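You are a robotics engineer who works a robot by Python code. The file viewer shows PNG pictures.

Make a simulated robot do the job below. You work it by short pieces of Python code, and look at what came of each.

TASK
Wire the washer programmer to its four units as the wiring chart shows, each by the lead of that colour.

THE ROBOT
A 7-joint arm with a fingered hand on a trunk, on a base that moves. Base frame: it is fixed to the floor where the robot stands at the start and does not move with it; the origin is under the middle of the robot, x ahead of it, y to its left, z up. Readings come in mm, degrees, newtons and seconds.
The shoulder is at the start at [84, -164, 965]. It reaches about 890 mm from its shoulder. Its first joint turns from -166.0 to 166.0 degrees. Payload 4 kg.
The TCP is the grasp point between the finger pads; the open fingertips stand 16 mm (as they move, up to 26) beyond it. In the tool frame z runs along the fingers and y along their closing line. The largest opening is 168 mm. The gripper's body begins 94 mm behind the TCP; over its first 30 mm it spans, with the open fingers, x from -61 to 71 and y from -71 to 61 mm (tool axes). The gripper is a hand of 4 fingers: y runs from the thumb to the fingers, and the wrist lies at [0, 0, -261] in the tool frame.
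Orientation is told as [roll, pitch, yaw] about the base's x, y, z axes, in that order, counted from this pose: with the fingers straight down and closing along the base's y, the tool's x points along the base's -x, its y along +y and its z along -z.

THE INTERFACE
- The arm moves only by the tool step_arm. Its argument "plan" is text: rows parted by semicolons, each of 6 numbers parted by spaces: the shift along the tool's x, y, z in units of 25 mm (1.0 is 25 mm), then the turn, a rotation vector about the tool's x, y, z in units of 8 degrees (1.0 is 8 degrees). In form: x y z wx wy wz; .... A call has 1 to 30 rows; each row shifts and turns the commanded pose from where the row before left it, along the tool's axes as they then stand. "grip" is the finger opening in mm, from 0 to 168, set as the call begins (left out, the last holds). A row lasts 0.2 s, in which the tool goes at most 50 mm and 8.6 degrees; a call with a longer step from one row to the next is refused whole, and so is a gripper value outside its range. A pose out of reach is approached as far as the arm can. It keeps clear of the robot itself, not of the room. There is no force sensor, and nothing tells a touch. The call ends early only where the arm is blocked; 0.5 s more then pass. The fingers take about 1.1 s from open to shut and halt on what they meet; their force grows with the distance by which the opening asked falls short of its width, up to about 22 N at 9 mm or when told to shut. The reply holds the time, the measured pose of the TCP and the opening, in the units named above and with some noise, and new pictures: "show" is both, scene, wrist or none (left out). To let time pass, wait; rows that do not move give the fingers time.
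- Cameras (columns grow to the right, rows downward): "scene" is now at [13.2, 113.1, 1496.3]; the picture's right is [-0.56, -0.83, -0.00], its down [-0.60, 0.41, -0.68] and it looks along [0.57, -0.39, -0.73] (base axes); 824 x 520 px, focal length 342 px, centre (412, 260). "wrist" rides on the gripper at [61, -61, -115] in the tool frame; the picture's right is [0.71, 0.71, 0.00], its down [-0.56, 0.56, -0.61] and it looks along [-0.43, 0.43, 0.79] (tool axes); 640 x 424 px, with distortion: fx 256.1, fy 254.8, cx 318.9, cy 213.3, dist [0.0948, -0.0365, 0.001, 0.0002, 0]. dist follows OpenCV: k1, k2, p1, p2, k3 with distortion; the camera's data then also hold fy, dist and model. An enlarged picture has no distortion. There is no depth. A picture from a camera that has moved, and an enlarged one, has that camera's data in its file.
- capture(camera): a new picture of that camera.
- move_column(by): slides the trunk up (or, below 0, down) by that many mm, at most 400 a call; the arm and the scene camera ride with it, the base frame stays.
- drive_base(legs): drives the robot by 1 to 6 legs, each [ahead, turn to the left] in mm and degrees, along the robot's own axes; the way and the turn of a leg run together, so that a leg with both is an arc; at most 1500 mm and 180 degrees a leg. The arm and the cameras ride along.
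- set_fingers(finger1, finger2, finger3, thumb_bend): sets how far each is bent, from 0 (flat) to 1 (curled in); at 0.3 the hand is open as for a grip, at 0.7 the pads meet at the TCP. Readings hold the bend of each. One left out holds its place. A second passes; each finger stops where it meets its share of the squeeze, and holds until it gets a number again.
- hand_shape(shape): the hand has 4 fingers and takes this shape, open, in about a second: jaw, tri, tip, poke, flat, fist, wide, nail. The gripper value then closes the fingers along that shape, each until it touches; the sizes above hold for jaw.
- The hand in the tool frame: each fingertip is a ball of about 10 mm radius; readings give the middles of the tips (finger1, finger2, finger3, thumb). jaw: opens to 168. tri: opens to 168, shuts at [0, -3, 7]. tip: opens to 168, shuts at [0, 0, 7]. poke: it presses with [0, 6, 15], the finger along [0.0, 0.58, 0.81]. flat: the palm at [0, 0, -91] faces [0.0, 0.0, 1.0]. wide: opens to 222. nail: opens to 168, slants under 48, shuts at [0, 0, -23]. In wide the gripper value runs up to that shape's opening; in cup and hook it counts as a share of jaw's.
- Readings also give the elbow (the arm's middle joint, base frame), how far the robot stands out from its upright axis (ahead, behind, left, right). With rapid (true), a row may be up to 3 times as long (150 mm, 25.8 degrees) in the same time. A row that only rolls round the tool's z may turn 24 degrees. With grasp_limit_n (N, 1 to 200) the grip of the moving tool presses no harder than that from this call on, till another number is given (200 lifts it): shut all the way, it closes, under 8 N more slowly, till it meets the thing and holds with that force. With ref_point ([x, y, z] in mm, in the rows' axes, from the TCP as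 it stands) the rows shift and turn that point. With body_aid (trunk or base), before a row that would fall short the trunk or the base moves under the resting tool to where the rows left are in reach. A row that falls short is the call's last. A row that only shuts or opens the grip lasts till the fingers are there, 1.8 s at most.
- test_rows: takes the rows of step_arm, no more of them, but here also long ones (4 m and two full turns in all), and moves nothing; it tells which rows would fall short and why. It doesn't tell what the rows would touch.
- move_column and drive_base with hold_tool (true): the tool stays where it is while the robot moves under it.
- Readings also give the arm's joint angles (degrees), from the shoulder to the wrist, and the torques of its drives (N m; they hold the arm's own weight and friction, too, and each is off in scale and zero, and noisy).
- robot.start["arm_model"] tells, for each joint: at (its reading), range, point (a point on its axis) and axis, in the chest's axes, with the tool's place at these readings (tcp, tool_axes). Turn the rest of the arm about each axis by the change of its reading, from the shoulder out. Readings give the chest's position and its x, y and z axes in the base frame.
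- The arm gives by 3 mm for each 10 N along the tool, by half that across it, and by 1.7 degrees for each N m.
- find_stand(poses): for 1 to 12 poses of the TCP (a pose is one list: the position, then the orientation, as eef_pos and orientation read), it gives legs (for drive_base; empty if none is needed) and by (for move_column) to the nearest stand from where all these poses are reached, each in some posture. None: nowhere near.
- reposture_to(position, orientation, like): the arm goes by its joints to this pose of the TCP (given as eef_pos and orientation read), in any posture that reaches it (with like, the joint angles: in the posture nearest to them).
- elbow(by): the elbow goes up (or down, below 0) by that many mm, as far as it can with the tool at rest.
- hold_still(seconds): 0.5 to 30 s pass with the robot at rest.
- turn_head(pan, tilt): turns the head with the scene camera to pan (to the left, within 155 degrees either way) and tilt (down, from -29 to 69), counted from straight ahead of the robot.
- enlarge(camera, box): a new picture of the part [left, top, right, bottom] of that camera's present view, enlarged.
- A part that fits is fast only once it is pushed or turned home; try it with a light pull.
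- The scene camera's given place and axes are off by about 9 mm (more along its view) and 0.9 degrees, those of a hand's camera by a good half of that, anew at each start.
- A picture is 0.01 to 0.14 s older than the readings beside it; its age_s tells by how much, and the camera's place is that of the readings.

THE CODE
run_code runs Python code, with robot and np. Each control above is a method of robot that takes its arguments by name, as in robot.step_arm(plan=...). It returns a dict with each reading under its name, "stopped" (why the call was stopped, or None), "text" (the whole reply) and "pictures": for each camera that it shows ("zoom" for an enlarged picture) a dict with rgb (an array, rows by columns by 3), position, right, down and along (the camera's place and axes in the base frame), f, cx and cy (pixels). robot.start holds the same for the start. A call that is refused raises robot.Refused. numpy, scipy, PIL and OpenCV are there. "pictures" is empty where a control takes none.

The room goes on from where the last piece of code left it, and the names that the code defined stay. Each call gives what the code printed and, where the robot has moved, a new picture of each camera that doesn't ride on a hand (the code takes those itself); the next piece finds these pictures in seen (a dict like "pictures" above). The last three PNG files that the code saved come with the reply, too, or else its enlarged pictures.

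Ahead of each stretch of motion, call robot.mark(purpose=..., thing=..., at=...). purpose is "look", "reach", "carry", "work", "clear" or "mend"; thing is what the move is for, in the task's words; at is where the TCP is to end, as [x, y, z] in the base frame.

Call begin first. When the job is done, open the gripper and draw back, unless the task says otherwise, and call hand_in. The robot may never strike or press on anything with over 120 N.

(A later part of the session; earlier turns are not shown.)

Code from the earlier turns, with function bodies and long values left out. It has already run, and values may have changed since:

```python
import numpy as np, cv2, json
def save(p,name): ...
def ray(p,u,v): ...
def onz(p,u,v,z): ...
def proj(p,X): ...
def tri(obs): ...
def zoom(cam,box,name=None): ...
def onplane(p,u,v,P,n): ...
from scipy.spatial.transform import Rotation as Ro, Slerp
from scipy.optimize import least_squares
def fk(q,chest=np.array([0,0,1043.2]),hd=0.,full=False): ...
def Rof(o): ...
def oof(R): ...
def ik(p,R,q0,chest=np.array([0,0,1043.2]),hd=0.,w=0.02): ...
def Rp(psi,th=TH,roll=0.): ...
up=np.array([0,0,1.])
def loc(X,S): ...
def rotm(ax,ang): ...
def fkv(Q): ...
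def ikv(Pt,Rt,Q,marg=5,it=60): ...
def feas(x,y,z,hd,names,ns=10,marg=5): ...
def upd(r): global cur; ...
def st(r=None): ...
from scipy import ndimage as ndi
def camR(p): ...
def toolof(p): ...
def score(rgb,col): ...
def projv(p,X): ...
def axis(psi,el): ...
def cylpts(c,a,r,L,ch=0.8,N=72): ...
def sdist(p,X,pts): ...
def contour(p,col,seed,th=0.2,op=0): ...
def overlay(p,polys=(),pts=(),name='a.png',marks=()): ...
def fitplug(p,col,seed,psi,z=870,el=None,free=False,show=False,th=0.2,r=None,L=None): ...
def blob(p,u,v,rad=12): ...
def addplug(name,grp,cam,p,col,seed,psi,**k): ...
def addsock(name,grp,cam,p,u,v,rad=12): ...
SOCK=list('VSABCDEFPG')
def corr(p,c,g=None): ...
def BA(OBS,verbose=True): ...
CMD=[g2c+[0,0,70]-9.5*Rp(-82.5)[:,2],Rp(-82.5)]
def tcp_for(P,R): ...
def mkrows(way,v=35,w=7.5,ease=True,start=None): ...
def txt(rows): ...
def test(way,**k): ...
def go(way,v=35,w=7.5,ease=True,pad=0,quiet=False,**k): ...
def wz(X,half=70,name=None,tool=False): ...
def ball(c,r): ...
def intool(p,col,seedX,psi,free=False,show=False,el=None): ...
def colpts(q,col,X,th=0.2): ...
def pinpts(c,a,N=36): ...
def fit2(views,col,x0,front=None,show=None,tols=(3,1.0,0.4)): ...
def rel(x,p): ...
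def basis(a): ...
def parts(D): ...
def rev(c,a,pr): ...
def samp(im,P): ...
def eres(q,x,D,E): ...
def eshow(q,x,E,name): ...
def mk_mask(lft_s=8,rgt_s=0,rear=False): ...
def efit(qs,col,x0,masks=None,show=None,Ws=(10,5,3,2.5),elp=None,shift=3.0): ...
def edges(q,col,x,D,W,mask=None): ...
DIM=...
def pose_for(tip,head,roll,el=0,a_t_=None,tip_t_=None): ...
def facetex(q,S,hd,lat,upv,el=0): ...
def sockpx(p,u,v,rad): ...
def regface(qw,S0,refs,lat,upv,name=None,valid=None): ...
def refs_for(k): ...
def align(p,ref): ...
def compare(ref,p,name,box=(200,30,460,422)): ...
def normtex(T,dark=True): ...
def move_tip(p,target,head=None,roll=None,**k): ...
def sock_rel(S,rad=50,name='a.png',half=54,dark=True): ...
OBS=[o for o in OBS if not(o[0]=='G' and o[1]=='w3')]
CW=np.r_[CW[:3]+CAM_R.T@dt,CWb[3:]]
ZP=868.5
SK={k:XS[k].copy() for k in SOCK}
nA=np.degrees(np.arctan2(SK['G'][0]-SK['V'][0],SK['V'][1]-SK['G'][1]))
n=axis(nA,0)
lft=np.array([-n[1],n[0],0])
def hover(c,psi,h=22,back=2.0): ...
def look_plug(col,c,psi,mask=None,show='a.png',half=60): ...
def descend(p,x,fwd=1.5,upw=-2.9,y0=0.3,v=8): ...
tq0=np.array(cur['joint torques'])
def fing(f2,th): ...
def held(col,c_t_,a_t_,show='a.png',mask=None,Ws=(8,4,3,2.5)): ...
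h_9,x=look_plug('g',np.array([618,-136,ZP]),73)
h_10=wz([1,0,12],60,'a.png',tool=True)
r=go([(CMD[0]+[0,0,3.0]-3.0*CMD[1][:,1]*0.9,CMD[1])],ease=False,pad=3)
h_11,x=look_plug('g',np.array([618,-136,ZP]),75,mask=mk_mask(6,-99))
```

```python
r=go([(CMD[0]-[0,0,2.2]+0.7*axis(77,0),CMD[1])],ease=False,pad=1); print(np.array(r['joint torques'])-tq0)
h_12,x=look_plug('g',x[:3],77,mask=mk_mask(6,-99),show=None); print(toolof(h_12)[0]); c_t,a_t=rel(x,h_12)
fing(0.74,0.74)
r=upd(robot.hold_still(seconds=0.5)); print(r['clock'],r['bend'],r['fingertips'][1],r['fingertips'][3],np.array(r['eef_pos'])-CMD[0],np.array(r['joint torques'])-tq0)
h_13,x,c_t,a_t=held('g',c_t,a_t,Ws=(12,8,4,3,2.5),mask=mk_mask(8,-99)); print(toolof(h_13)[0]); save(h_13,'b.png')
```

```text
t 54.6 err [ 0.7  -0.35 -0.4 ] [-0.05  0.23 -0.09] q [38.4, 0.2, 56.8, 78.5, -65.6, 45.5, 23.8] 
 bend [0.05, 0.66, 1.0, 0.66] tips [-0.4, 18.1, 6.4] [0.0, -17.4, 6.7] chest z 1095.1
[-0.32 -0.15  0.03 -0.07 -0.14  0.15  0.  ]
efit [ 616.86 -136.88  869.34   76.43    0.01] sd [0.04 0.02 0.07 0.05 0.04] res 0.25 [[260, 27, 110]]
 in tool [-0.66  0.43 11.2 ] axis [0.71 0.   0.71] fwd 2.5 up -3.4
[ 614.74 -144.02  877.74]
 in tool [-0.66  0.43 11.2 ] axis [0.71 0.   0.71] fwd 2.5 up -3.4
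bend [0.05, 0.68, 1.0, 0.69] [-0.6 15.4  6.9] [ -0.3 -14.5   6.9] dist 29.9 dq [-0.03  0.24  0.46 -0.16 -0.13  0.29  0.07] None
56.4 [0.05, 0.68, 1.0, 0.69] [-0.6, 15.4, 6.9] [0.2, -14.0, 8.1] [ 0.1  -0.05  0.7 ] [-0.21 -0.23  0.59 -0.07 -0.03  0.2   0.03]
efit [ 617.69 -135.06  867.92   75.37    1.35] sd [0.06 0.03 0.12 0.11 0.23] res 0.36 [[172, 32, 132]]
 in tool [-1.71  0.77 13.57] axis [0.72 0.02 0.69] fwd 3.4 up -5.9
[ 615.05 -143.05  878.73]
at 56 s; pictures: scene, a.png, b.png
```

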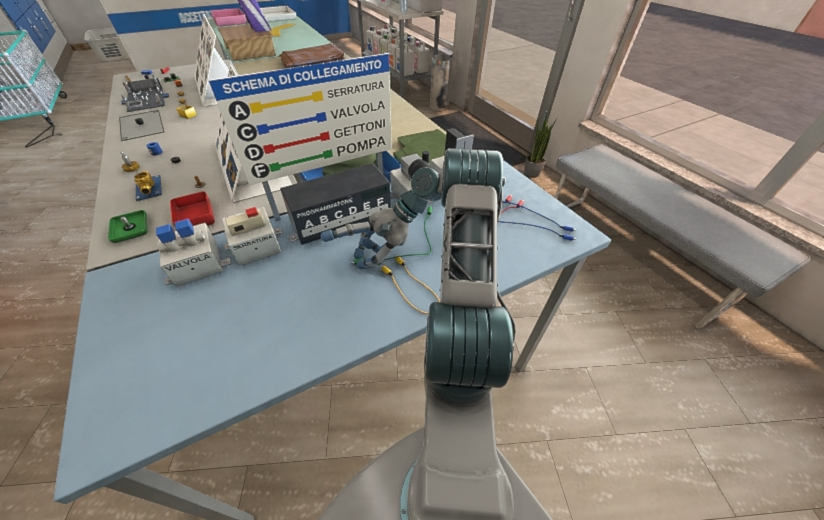

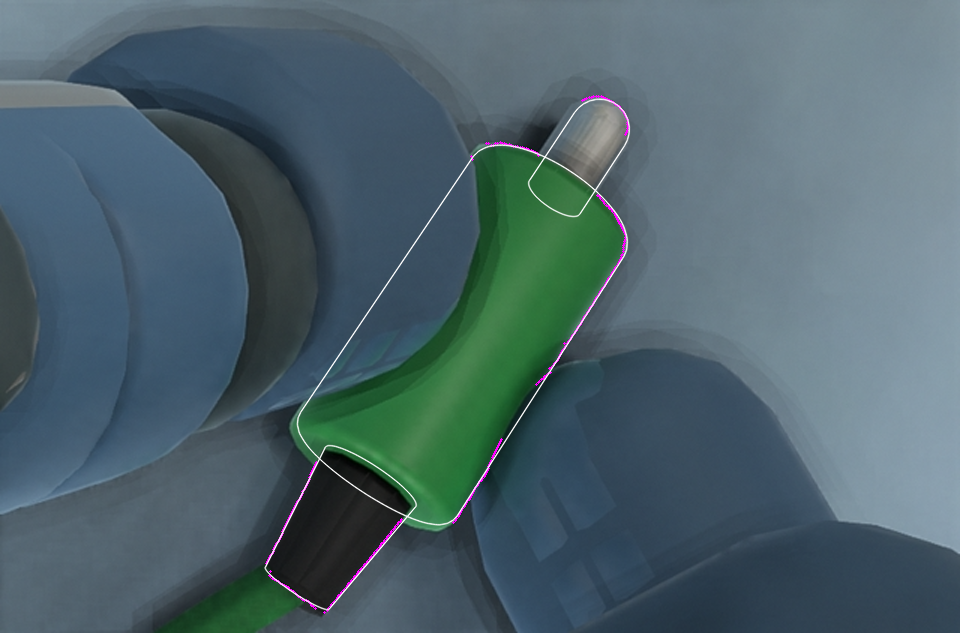

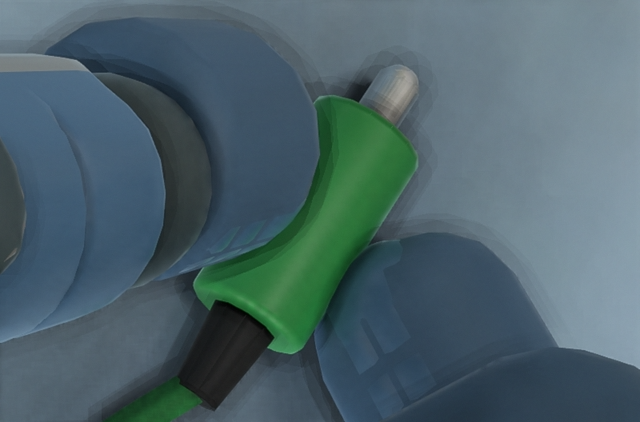

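```python
def pin_mask(lf=9,lr=-12,rf=4,rr=-10,boot=False):
    def m(i,sa,side):
        if i==0: return np.where(side<0,(sa>lf)|(sa<lr),(sa>rf)|(sa<rr))
        if i==1: return sa>DIM[1]/2+DIM[4]-2.2
        return np.full(len(sa),boot)
    return m
x=efit([corr(h_13,CW)],'g',x,[pin_mask()],Ws=(6,4,3,2.5)); c_t,a_t=rel(x,h_13)
robot.mark(purpose='carry',thing='green lead, plug to socket F',at=[700,-275,910])
r=go([(CMD[0]+[0,0,24],CMD[1])],v=8,pad=1); print(np.array(r['joint torques'])-tq0)
h_14,x,c_t,a_t=held('g',c_t,a_t,Ws=(12,8,4,3,2.5),mask=pin_mask())
compare(h_13,h_14,'b.png',box=(160,30,460,422))
```

```text
efit [ 616.14 -135.98  870.41   75.47    1.06] sd [0.05 0.02 0.1  0.11 0.22] res 0.24 [[173, 34, 0]]
 in tool [-0.84 -0.54 10.93] axis [0.72 0.02 0.69] fwd 2.2 up -3.4
t 57.4 err [ 0.6   0.95 -0.1 ] [-0.18  0.11 -0.13] q [38.3, 0.6, 53.9, 78.5, -68.3, 46.8, 27.5] 
 bend [0.05, 0.68, 1.0, 0.69] tips [-0.6, 15.4, 6.9] [0.2, -14.0, 8.1] chest z 1095.1
[-0.49  0.14  0.51 -0.48 -0.25  0.21  0.06]
efit [ 615.64 -134.78  892.45   74.68    2.95] sd [0.04 0.02 0.07 0.11 0.22] res 0.16 [[174, 32, 0]]
 in tool [-0.94 -0.45 11.38] axis [0.74 0.03 0.67] fwd 2.4 up -3.8
at 57 s; pictures: scene, a.png, b.png
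```

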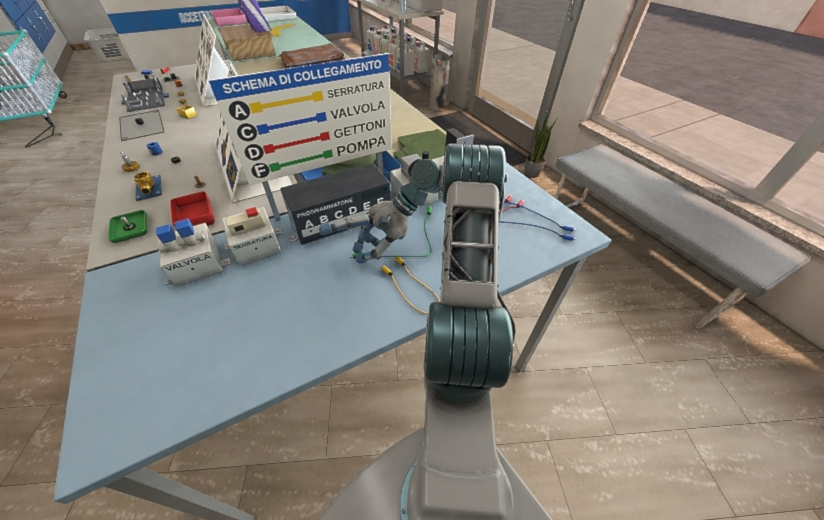

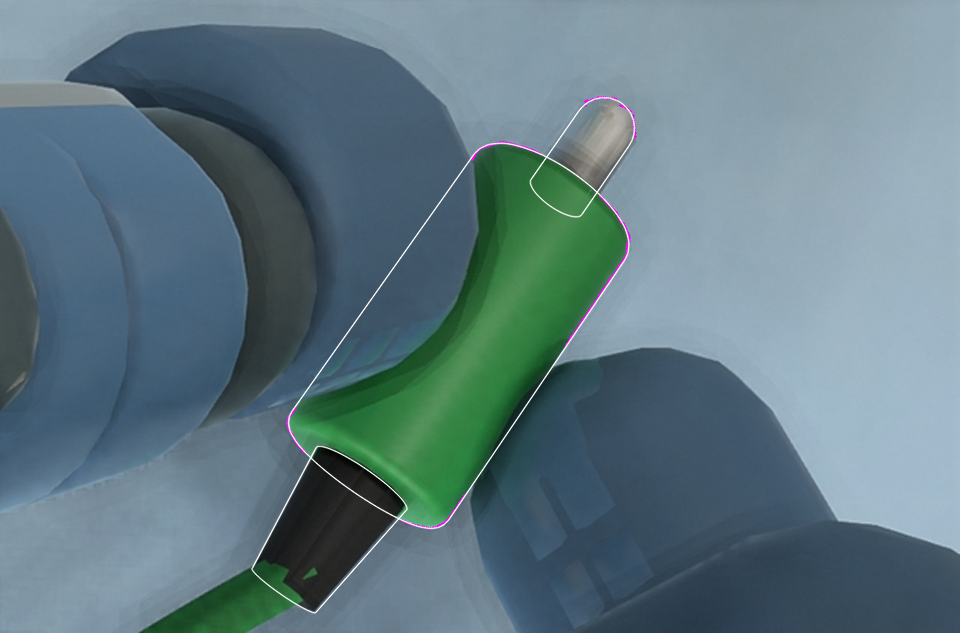

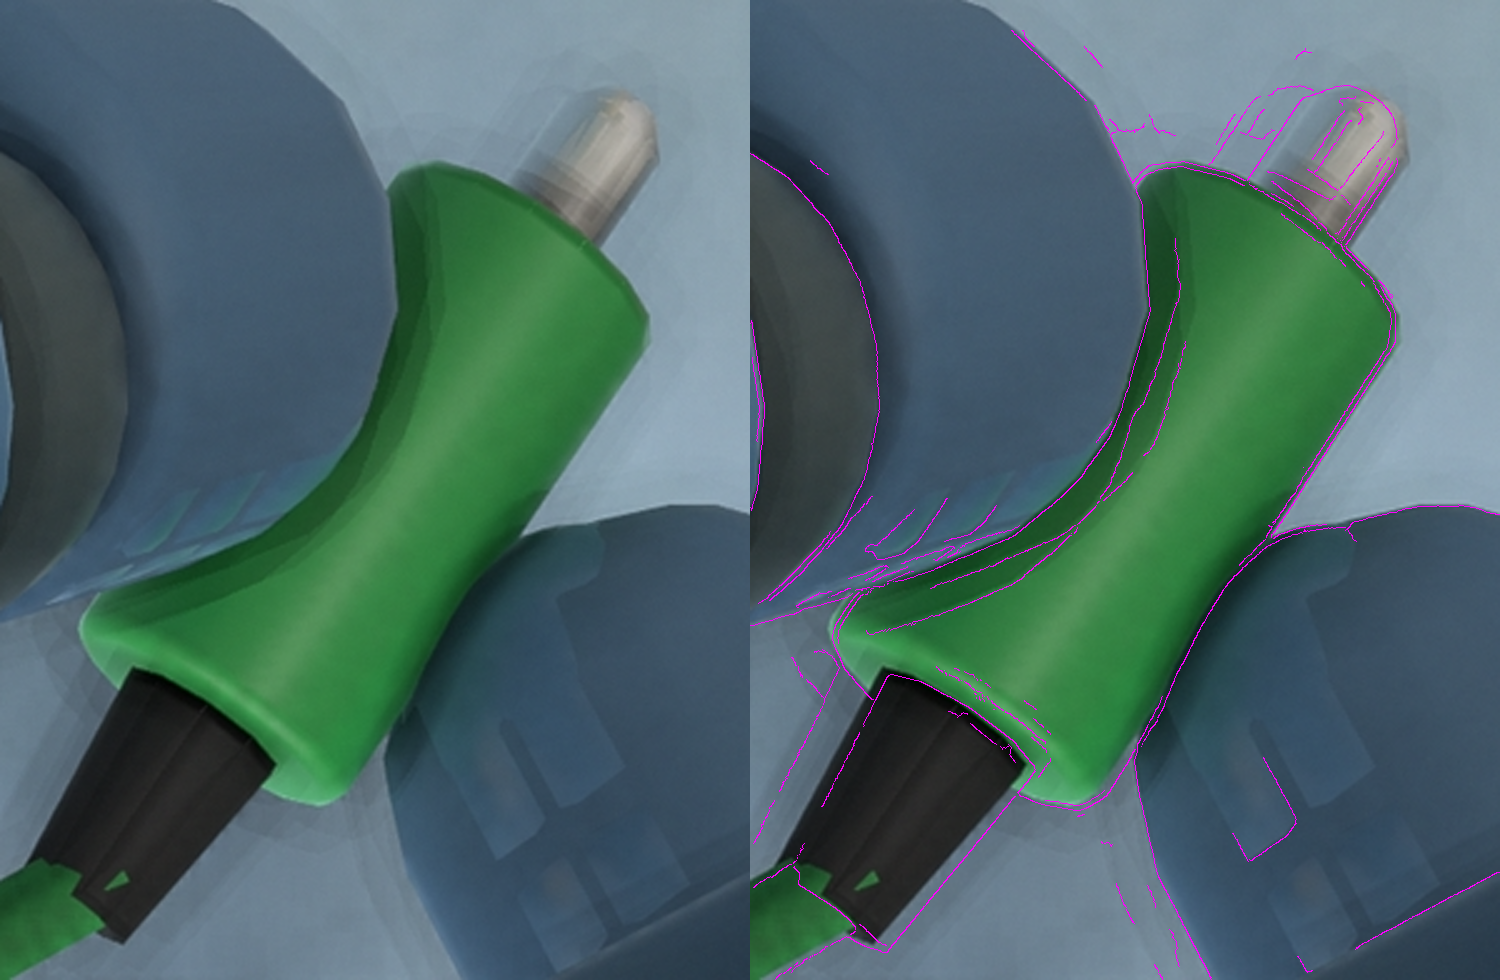

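```python
r=go([(CMD[0]+[0,0,10]+12*axis(77,0),CMD[1])],v=8,pad=3,grasp_limit_n=10)
h_15,x,c_t,a_t=held('g',c_t,a_t,Ws=(12,8,4,3,2.5),mask=pin_mask())
compare(h_14,h_15,'b.png',box=(160,30,460,422))
```

```text
t 58.7 err [1.3  0.05 0.1 ] [-0.18  0.11 -0.03] q [37.4, 0.2, 52.0, 79.9, -68.4, 46.2, 28.7] 
 bend [0.0, 0.68, 1.0, 0.69] tips [-0.2, 14.2, 6.6] [0.2, -14.0, 8.1] chest z 1095.1
efit [ 619.02 -121.75  901.59   75.01    3.82] sd [0.05 0.02 0.08 0.1  0.19] res 0.15 [[175, 36, 0]]
 in tool [-0.94 -0.41 11.49] axis [0.75 0.03 0.66] fwd 2.5 up -3.8
at 59 s; pictures: scene, a.png, b.png
```

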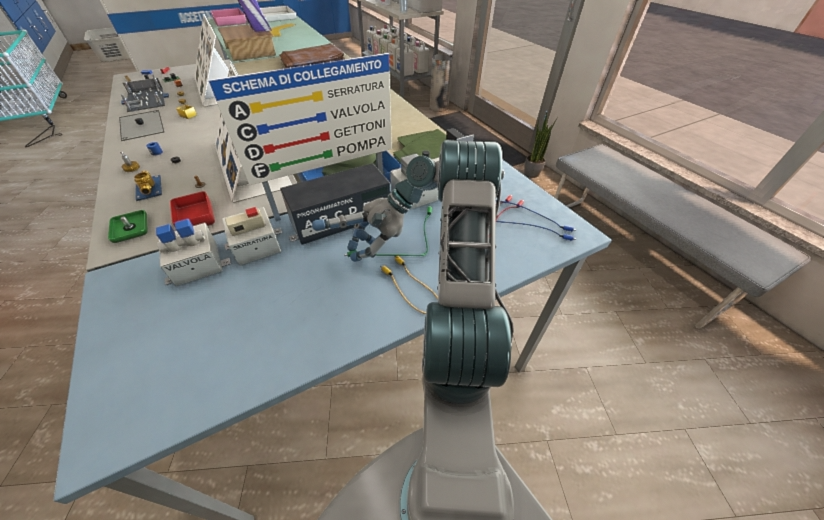

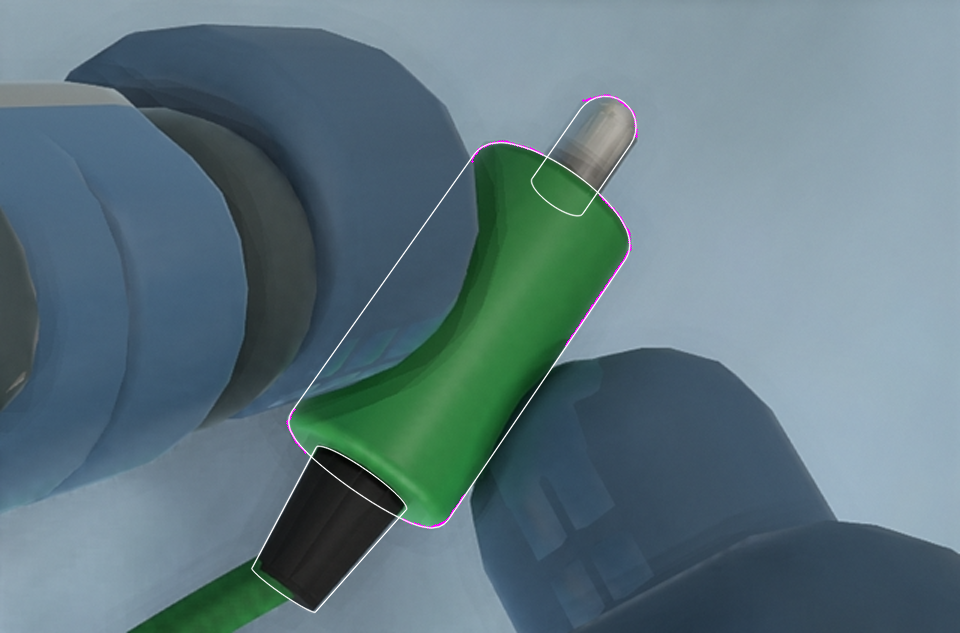

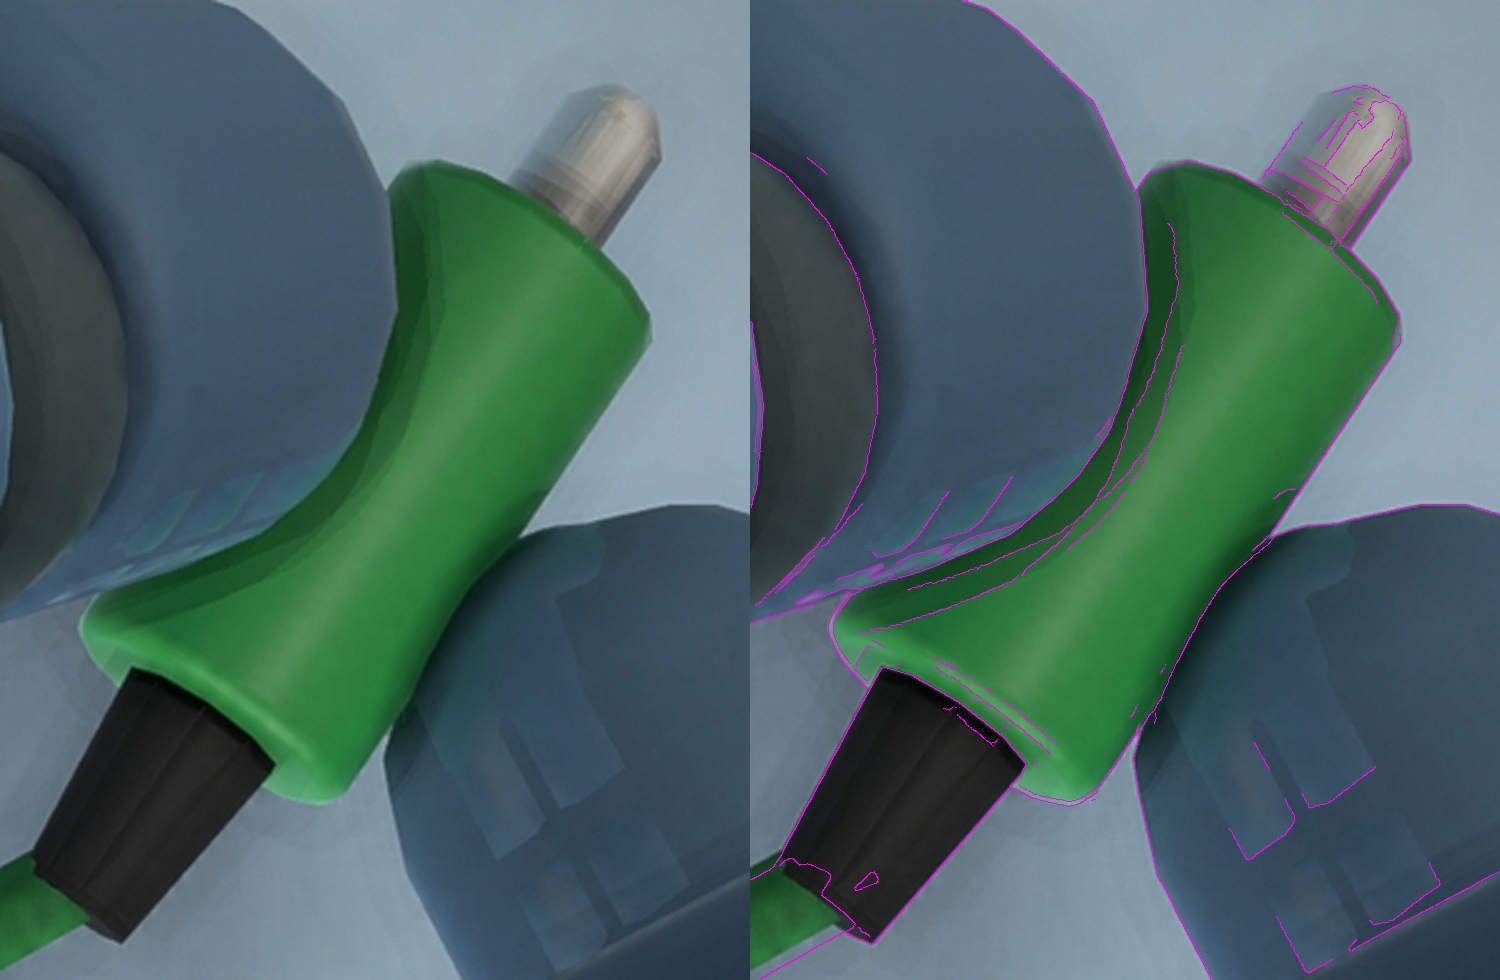

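```python
fing(0.74,0.74)
h_16,x,c_t,a_t=held('g',c_t,a_t,Ws=(12,8,4,3,2.5),mask=pin_mask())
compare(h_15,h_16,'b.png',box=(160,30,460,422))
```

```text
bend [0.0, 0.67, 1.0, 0.69] [-0.3 16.3  7.4] [  0.1 -10.9   5.7] dist 27.3 dq [-0.1   0.14  0.37 -0.39 -0.16  0.14  0.04] None
efit [ 620.31 -122.58  901.54   80.55    4.37] sd [0.04 0.02 0.07 0.11 0.2 ] res 0.16 [[158, 34, 0]]
 in tool [-1.27  1.11 11.25] axis [ 0.76 -0.07  0.65] fwd 2.1 up -3.9
at 60 s; pictures: scene, a.png, b.png
```

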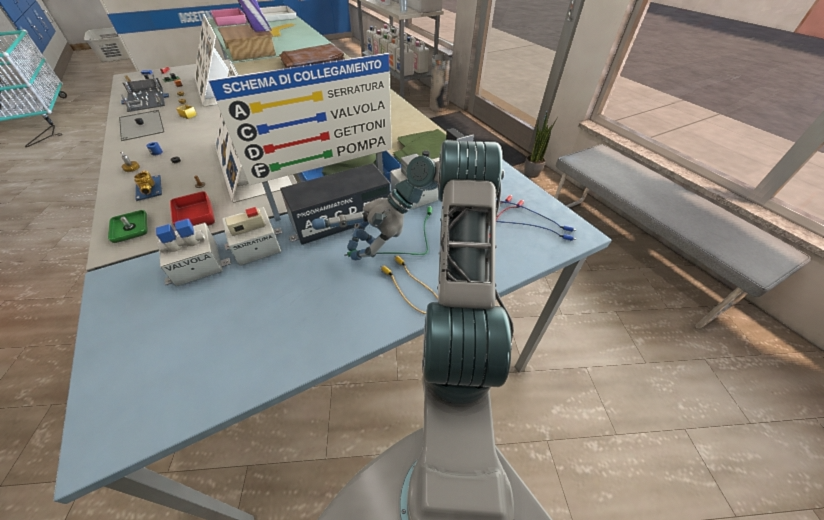

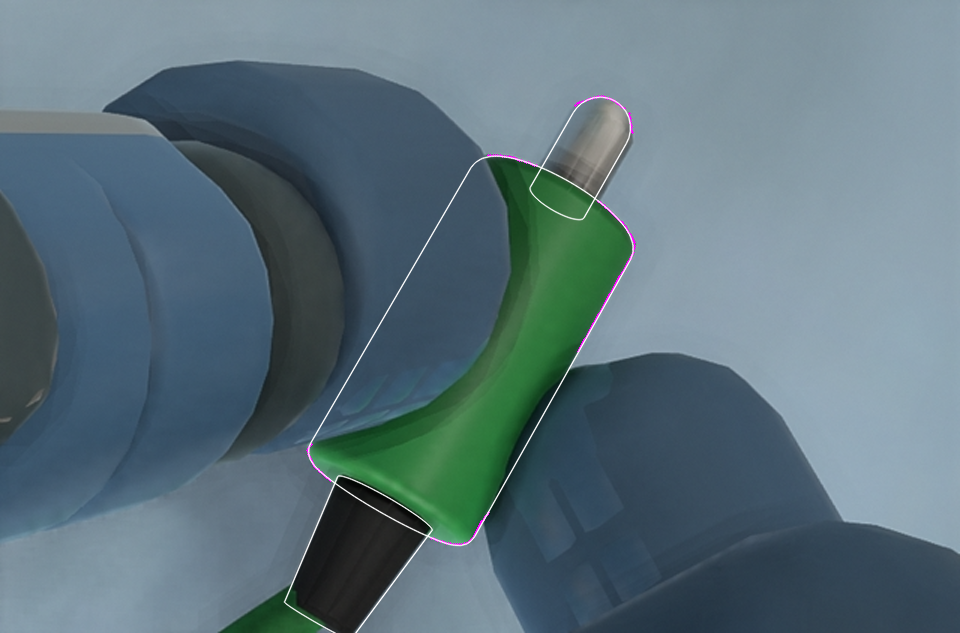

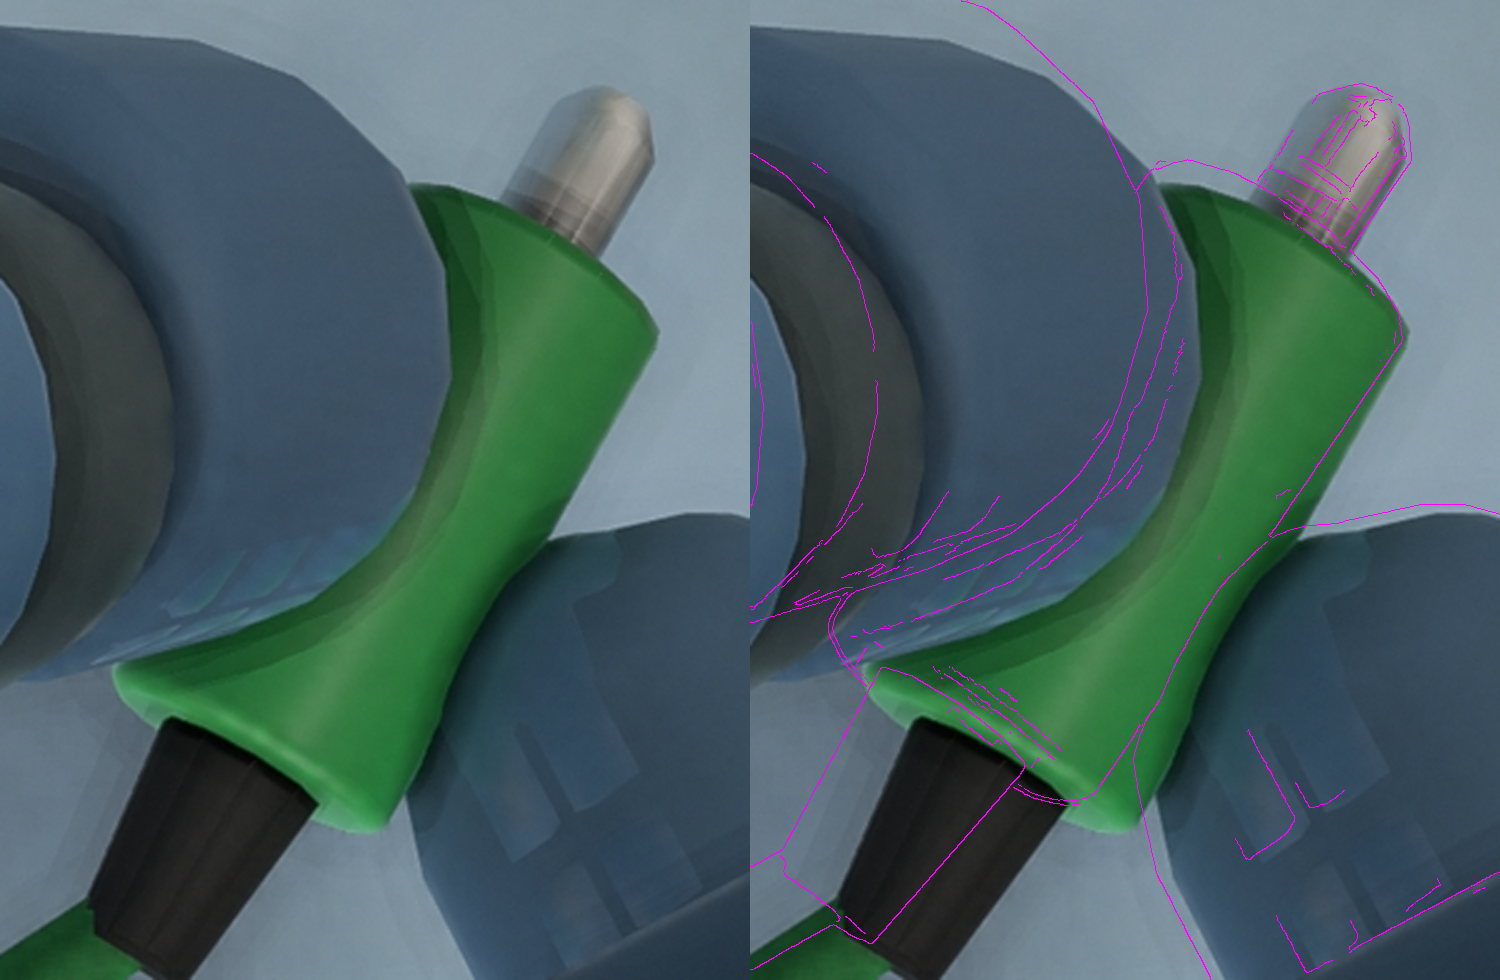

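```python
TIPL=DIM[1]/2+DIM[4]; tip_t=c_t+TIPL*a_t
way=[pose_for([650,-130,925],55,0),pose_for([685,-215,922],20,0),pose_for(SK['F']-35*n,nA,0)]
test(way+[pose_for(SK['F']+10*n,nA,0)])
p,R=pose_for(SK['F']+9.2*n,nA,0); print('front tip',loc(p+R@[125.6,0,-15],SK['F']),'knuckle',loc(p+R@[89,0,-54],SK['F']))
robot.mark(purpose='carry',thing='green lead, plug to socket F',at=[float(v) for v in way[-1][0]])
r=go(way,w=7,pad=1)
w=robot.capture(camera='wrist')['pictures']['wrist']; save(w,'b.png')
f_1=wz(SK['F']+[0,35,15],150,'c.png')
h_17,x,c_t2,a_t2=held('g',c_t,a_t,mask=pin_mask())
```

```text
14 rows: every row is in reach
fingertips at the last pose, as now bent (base frame): [[806.0, -289.0, 1011.0], [723.0, -292.0, 906.0], [706.0, -273.0, 966.0], [727.0, -265.0, 906.0]]
front tip [ 65.82  -4.21 102.56] knuckle [ 12.76  -0.64 108.31]
t 62.9 err [0.35 0.47 1.56] [ 0.14 -0.08 -0.08] q [22.5, 12.2, 25.8, 117.6, -16.3, -1.2, 70.1] 
 bend [0.0, 0.67, 1.0, 0.69] tips [-0.6, 15.5, 6.6] [0.0, -10.5, 5.8] chest z 1095.1
efit [ 682.71 -273.32  902.59   -5.68    1.77] sd [0.03 0.07 0.11 0.13 0.24] res 0.21 [[131, 32, 0]]
 in tool [-1.55  1.29 12.24] axis [ 0.77 -0.07  0.63] fwd 2.6 up -4.8
at 63 s; pictures: scene, b.png, c.png, a.png
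```

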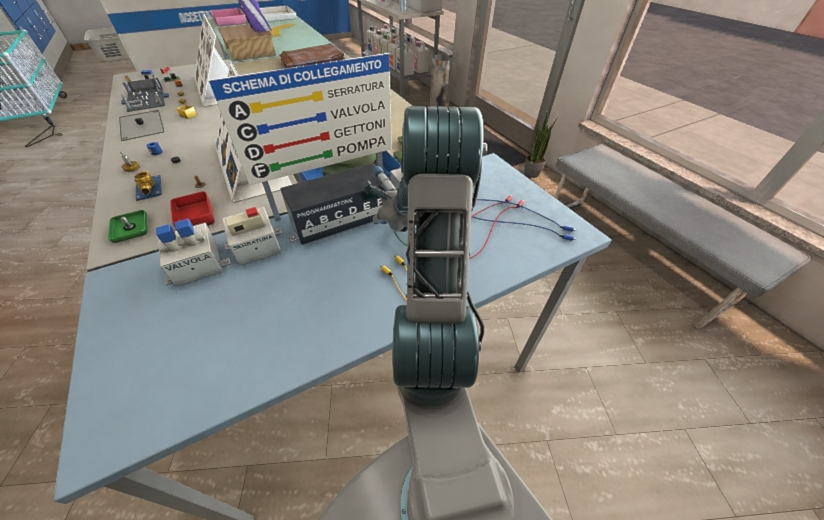

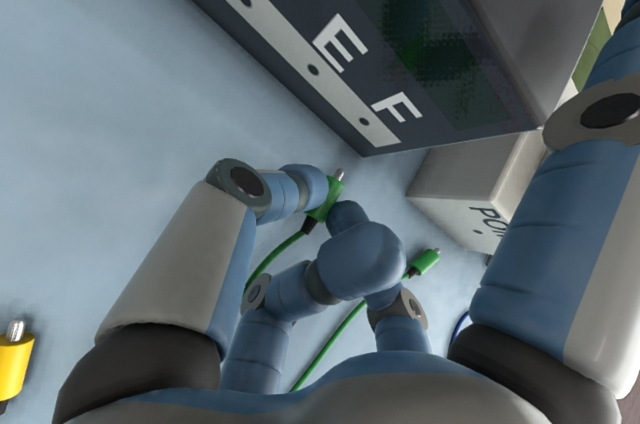

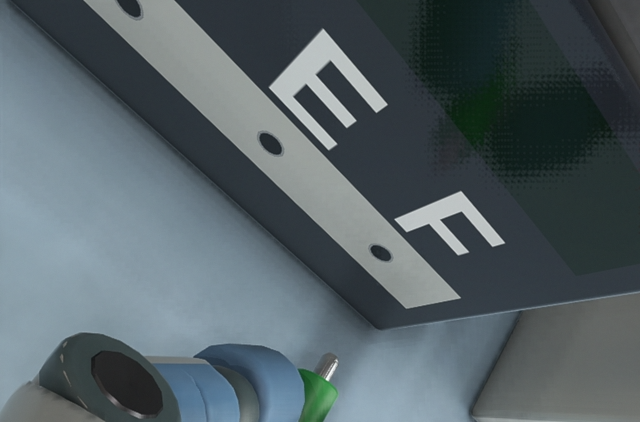

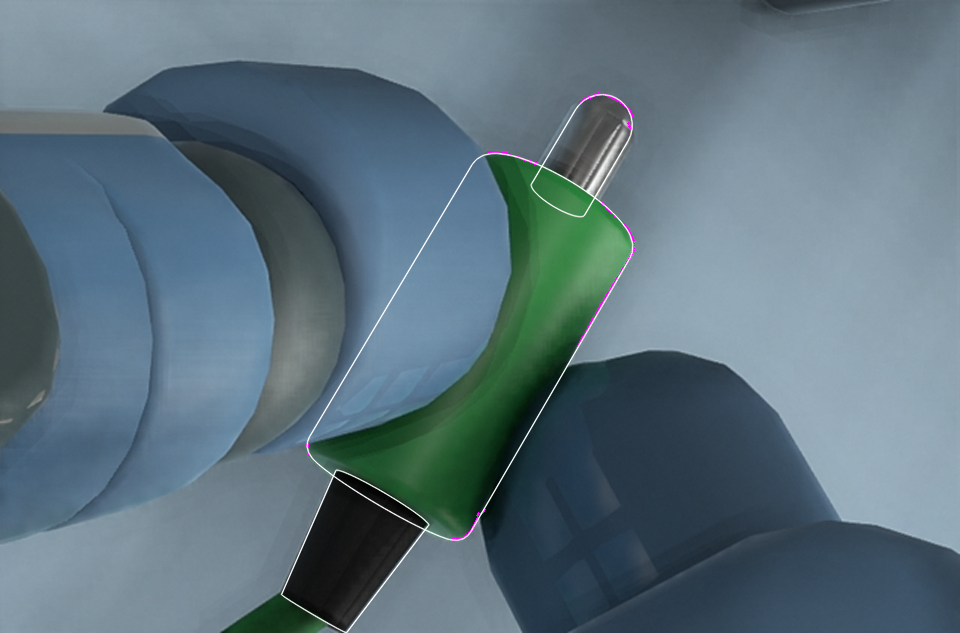

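```python
def ellipse_c(p,X,R=3.0):
    """centre of the dark disc of a socket near world point X"""
    q=corr(p,CW); u,v=projv(q,X)[0]; sc=q['f']/((X-q['position'])@q['along']); g=ndi.gaussian_filter(p['rgb'].astype(float).mean(2),1.0)
    best=None
    # search the darkest disc against its rim
    t_=np.linspace(0,2*np.pi,48,endpoint=False); C=np.outer(np.cos(t_),lft)+np.outer(np.sin(t_),up)
    Ui=projv(q,np.vstack([X+C*1.0,X+C*2.0]))-[u,v]; Uo=projv(q,X+C*5.2)-[u,v]
    du=np.arange(-7*sc,7*sc,2.); G=np.stack(np.meshgrid(du+u,du+v),-1).reshape(-1,2)
    S=lambda P: ndi.map_coordinates(g,[P[...,1]-.5,P[...,0]-.5],order=1,mode='nearest')
    sco=np.percentile(S(G[:,None]+Uo),15,axis=1)-np.percentile(S(G[:,None]+Ui),85,axis=1); c=G[sco.argmax()]
    for it in range(3):
        Xc=onplane(q,*c,X,n); rr=np.arange(1.5,4.2,.04); P=projv(q,(Xc+rr[None,:,None]*C[:,None]).reshape(-1,3)).reshape(48,-1,2); pr=S(P)
        gr=ndi.gaussian_filter1d(pr,3,axis=1,order=1); gr[:,rr>3.35]*=.3; re=rr[gr.argmax(1)]
        f=lambda y: np.hypot(re*np.cos(t_)-y[0],re*np.sin(t_)-y[1])-y[2]
        y=least_squares(f,[0,0,3.],loss='cauchy',f_scale=.08).x; c=projv(q,Xc+y[0]*lft+y[1]*up)[0]
    return c,y[2]
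def see_sockets(ks,grp,off=np.zeros(3)):
    out={}
    for k in ks:
        p=wz(SK[k]+off,54); c,rr=ellipse_c(p,SK[k]+off); out[k]=(p,c); print(k,c,'r %.2f'%rr,end='; ')
        if grp: OBS.append((k,grp,'wrist',p,c[0],c[1],None))
    print(); return out
def resect(obs):
    f=lambda d: np.concatenate([projv(corr(p,CW),SK[k]+d)[0]-c for k,(p,c) in obs.items()]+[d/20])
    s=least_squares(f,np.zeros(3)); print('offset',loc(s.x,0*s.x),'res',s.fun[:-3]); return s.x
o=see_sockets('EF','w5'); d=resect(o)
o.update(see_sockets('P','w5')); d3=resect(o)
CS,CWb,XS,EX=BA(OBS)
```

```text
E [303.31 196.12] r 3.32; F [309.6  203.36] r 3.32; 
offset [-1.64  2.56  1.73] res [-0.28  0.28  0.31 -0.32]
P [324.04 217.05] r 3.31; 
offset [-1.69  2.56  1.68] res [-0.85  0.92 -0.26  0.17  1.71 -1.69]
scene [-1.95 -0.22 26.56  0.37  0.57 -0.54] 
wrist [-1.62  0.82  2.51  0.15 -0.06 -0.21] [1.15 0.91 1.22 0.12 0.15 0.17] 
scale 0.9796 zplug 867.7 1.3 zsock 900.9 cost 11.359468113779599
A [759.56 -69.02 900.9 ] [1.05 0.69 1.09]
B [ 755.48 -110.86  900.9 ] [1.03 0.7  1.09]
C [ 751.44 -152.69  900.9 ] [1.02 0.72 1.09]
D [ 747.36 -194.55  900.9 ] [1.02 0.75 1.09]
E [ 743.29 -236.26  900.91] [0.86 0.66 1.08]
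F [ 739.23 -278.34  900.9 ] [0.84 0.72 1.09]
G [ 710.54 -572.84  900.9 ] [1.16 1.52 1.08]
P [ 725.24 -423.19  900.91] [0.88 0.89 1.01]
S [773.56  75.33 900.89] [1.12 0.71 1.09]
V [788.11 224.48 900.87] [1.43 0.95 1.09]
g1 [603.38 134.8  867.73] [0.71 0.85 1.31]
g2 [565.32 128.82 867.72] [0.71 0.88 1.29]
y1 [ 548.69 -174.75  867.67] [0.94 0.67 1.32]
y2 [ 559.26 -215.53  867.76] [1.   0.66 1.34]
[('g1', 'w0', array([-0.3, -0. ]), np.float64(1.01)), ('g2', 'w0', array([-0.1, -0.1]), np.float64(1.002)), ('y1', 'w0', array([ 0.4, -0.2]), np.float64(1.007)), ('y2', 'w0', array([-0.2, -0.4]), np.float64(0.999)), ('g1', 'w1', array([0. , 0.1]), np.float64(1.002)), ('g2', 'w1', array([0.1, 0.4]), np.float64(0.999)), ('g2', 'w2', array([-0.1, -0.2]), np.float64(0.998))]
at 63 s; pictures: 232_zoom.png, 234_zoom.png, 236_zoom.png
```

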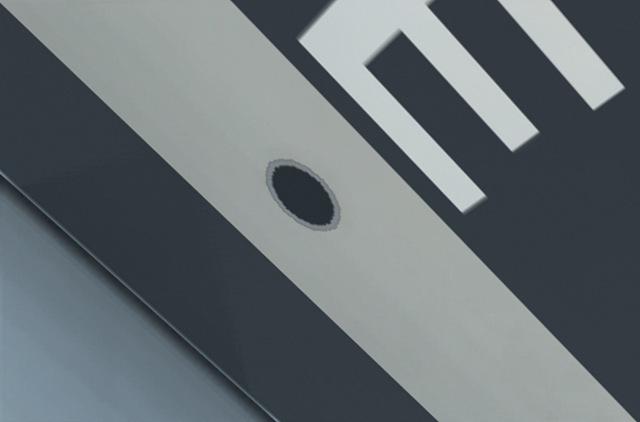

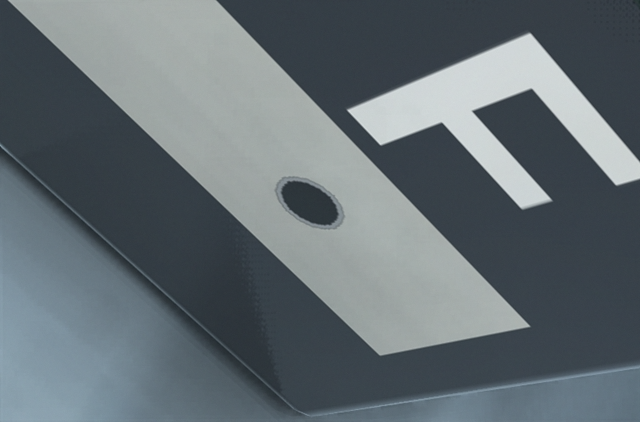

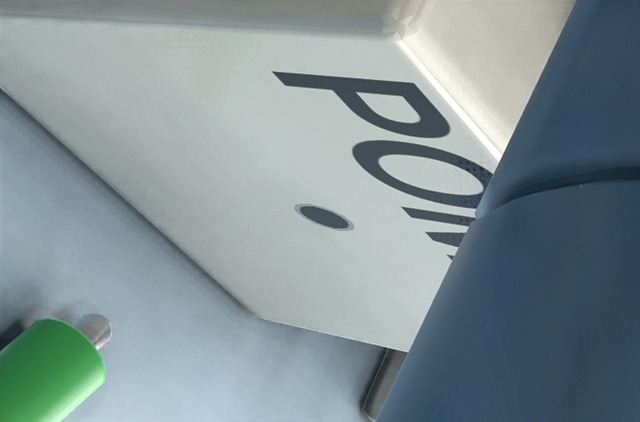

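```python
SK={k:XS[k].copy() for k in SOCK}; nA=np.degrees(np.arctan2(SK['G'][0]-SK['V'][0],SK['V'][1]-SK['G'][1])); n=axis(nA,0); lft=np.array([-n[1],n[0],0]); print(nA)
d=resect(o); zt=SK['F'][2]+d[2]-33.1
p=zoom('wrist',[370,225,477,296]); q=corr(p,CW)
S=score(p['rgb'],'g'); m=ndi.binary_erosion(S>.22,iterations=14); uv=np.array(ndi.center_of_mass(m))[::-1]
x2=efit([q],'g',np.r_[onz(q,*uv,zt),-41,0],[mk_mask(-99,-99)],Ws=(20,10,5,3,2.5),elp=(0,.05),show=['a.png'])
print('scale',(q['position'][2]-zt)/(q['position'][2]-x2[2]),zt)
# the same from the older pictures, with the newest camera fit
for name,g,cam,p_,u,v,dd in OBS:
    if name in('g1','g2','y1','y2') and dd:
        qq=corr(p_,CS if cam=='scene' else CWb); ps={'g':-81.3,'y':14}[name[0]]
        import io,contextlib
        with contextlib.redirect_stdout(io.StringIO()): xx=efit([qq],name[0],np.r_[onz(qq,u,v,EX[1]),ps,0],[lambda i,sa,s:np.full(len(sa),i==0)],Ws=(4,3,2.5),elp=(0,.05))
        print(name,g,round((qq['position'][2]-EX[1])/(qq['position'][2]-xx[2]),4),end='; ')
```

```text
-5.556522021694362
offset [-1.21  2.18  2.15] res [-1.37  1.13  0.03  0.41  2.13 -2.36]
efit [ 684.01 -417.14  868.26  -34.04    0.93] sd [0.03 0.16 0.13 0.15 0.17] res 0.08 [[264, 26, 29]]
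scale 0.9901453656460305 869.9456861325368
g1 s0 0.9679; g2 s0 0.9768; y1 s0 0.9899; y2 s0 0.9829; g1 w0 0.9468; g2 w0 0.9448; y1 w0 0.9898; y2 w0 0.9846; g1 w1 0.9927; g2 w1 0.9916; g1 s1 0.9689; g2 s1 0.9792; y1 s1 0.987; y2 s1 0.9858; g2 w2 0.9919;
at 63 s; pictures: a.png
```

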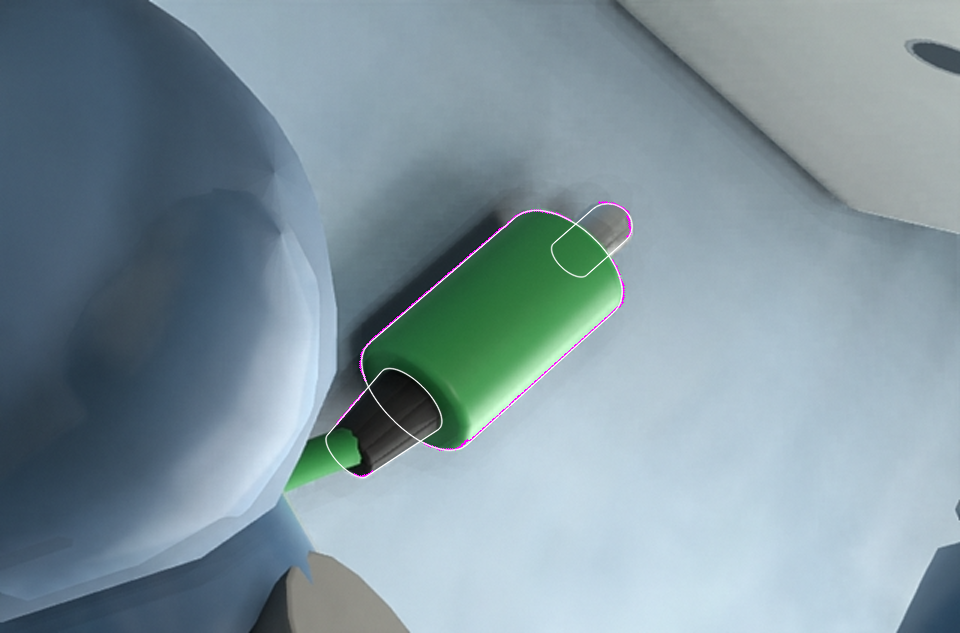

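```python
DIM=DIM*0.991; DIM[3]=2.45; CW[2]+=1.3; TIPL=DIM[1]/2+DIM[4]; ZP=867.7
def refit(p,col,c0,a0,mask=None,Ws=(6,4,3,2.5),show=None):
    t,Rt=toolof(p); aw=Rt@a0
    x=efit([corr(p,CW)],col,np.r_[t+Rt@c0,np.degrees(np.arctan2(aw[1],aw[0])),np.degrees(np.arcsin(aw[2]))],[mask or pin_mask()],Ws=Ws,show=[show] if show else None); c,a=rel(x,p); print(' tip',c+TIPL*a); return c,a
ca,aa=refit(h_16,'g',c_t,a_t); cb,ab=refit(h_17,'g',c_t2,a_t2)
c_t=(ca+cb)/2; a_t=ab; tip_t=(ca+TIPL*aa+cb+TIPL*ab)/2
d=resect(o); SF=SK['F']+d
def align_to(p,target,roll=0,**k):
    """new commanded pose that puts the tip at target with the plug along the socket's axis, given the tool's pose in picture p"""
    t,Rt=toolof(p); pw,Rw=pose_for(target,nA,roll); ang=np.degrees(Ro.from_matrix(Rw@Rt.T).magnitude())
    Rn=Rw@Rt.T@CMD[1] if ang>0.8 else CMD[1]; dd=np.array(target)-(t+Rt@tip_t); pn=CMD[0]+CMD[1]@tip_t+dd-Rn@tip_t
    print('shift',loc(dd,0*dd),'turn %.1f'%ang); return go([(pn,Rn)],**k)
r=align_to(o['F'][0],SF-8*n,v=12,pad=1)
o=see_sockets('EF',None,d); d=resect(o); SF=SK['F']+d; t,Rt=toolof(o['F'][0]); print('tip rel',loc(t+Rt@tip_t,SF))
save(o['F'][0],'b.png')
h_18,x,c_t2,a_t2=held('g',c_t,a_t,mask=pin_mask()); print(c_t2+TIPL*a_t2,tip_t)
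```

```text
efit [ 620.28 -122.67  901.59   80.46    4.25] sd [0.04 0.02 0.07 0.11 0.2 ] res 0.18 [[155, 36, 0]]
 in tool [-1.3   1.1  11.15] axis [ 0.76 -0.07  0.65] fwd 2.0 up -3.9
 tip [15.5  -0.36 25.64]
efit [ 682.61 -273.29  902.67   -5.82    1.55] sd [0.03 0.07 0.11 0.13 0.25] res 0.24 [[130, 32, 0]]
 in tool [-1.57  1.28 12.12] axis [ 0.77 -0.06  0.63] fwd 2.5 up -4.7
 tip [15.6  -0.15 26.17]
offset [-1.01  1.61  1.  ] res [-1.37  1.13  0.03  0.41  2.13 -2.36]
shift [25.81  2.06 -1.54] turn 1.6
t 64.1 err [ 0.21 -0.35 -0.47] [-0.17 -0.06  0.21] q [21.3, 11.1, 29.8, 109.6, -14.4, 3.6, 72.2] 
 bend [0.0, 0.67, 1.0, 0.69] tips [-0.6, 15.5, 6.6] [0.0, -10.5, 5.8] chest z 1095.1
E [322.8  195.13] r 3.20; F [321.34 196.31] r 3.16; 
offset [ 0.85  1.89 -0.55] res [ 0.4  -0.46 -0.46  0.53]
tip rel [-7.97 -1.09  0.23]
efit [ 710.29 -275.    900.36   -5.02    0.56] sd [0.03 0.07 0.13 0.14 0.23] res 0.28 [[130, 36, 0]]
 in tool [-1.58  1.31 12.17] axis [ 0.78 -0.07  0.62] fwd 2.5 up -4.8
[15.73 -0.2  26.04] [15.55 -0.25 25.91]
at 64 s; pictures: scene, b.png, a.png
```

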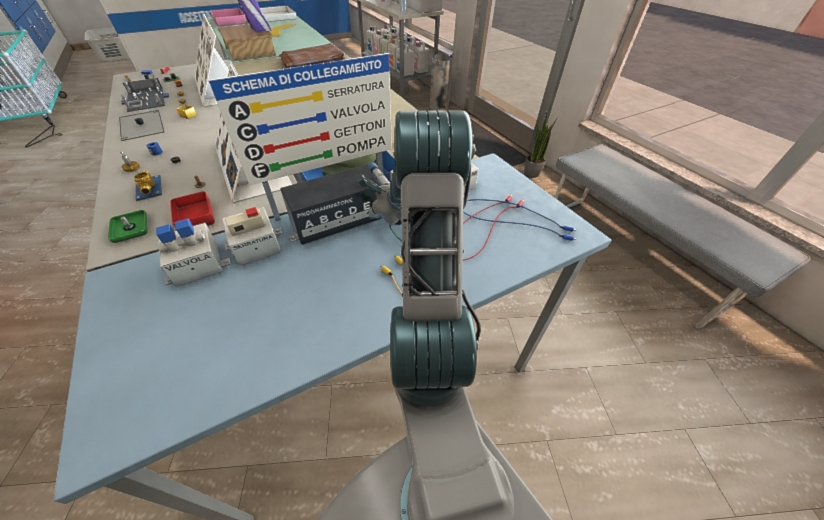

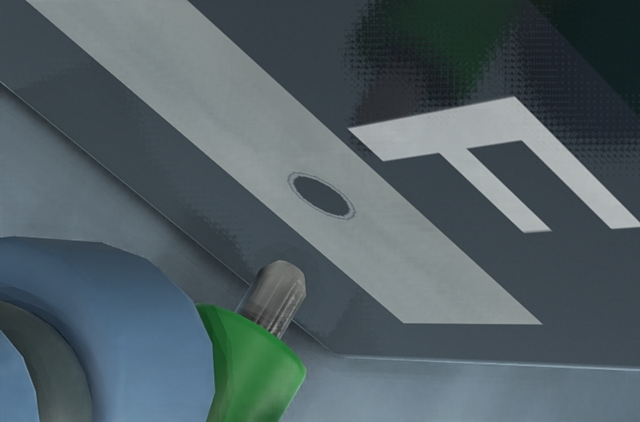

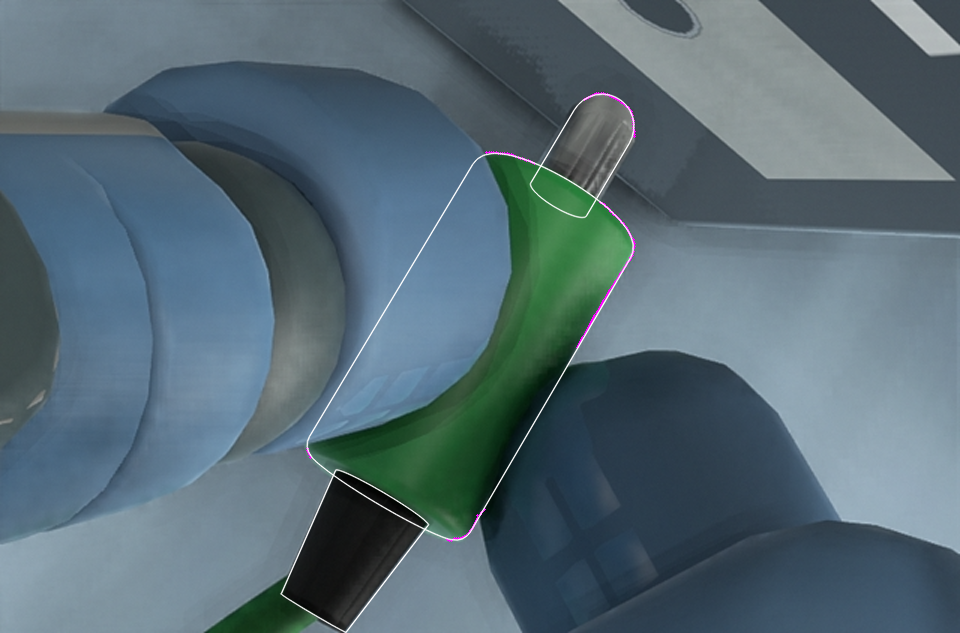

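```python
c_t,a_t=c_t2,a_t2; tip_t=c_t+TIPL*a_t
robot.mark(purpose='work',thing='green plug into socket F',at=[float(v) for v in CMD[0]+18*n])
tq0=np.array(cur['joint torques'])
t,Rt=toolof(o['F'][0]); dd=SF-(t+Rt@tip_t); dl=dd-n*(dd@n)
r=go([(CMD[0]+dl+4*n,CMD[1]),(CMD[0]+dl+8.5*n,CMD[1])],v=3,pad=1); print(np.array(r['joint torques'])-tq0)
h_19=wz([6,0,17],54,'a.png',tool=True); t,Rt=toolof(h_19); print('tip rel',loc(t+Rt@tip_t,SF))
h_19b=wz([1,0,12],60,tool=True); compare(h_18,h_19b,'b.png',box=(160,0,460,392))
```

```text
t 65.2 err [-0.56  0.02  0.77] [-0.09 -0.07  0.27] q [20.9, 10.9, 30.9, 107.7, -14.0, 4.1, 72.9] 
 bend [0.0, 0.67, 1.0, 0.69] tips [-0.6, 15.5, 6.6] [0.0, -10.5, 5.8] chest z 1095.1
[-0.47  0.04 -0.53  0.21  0.12 -0.03  0.05]
tip rel [-2.08  0.35 -0.37]
at 65 s; pictures: scene, a.png, b.png
```

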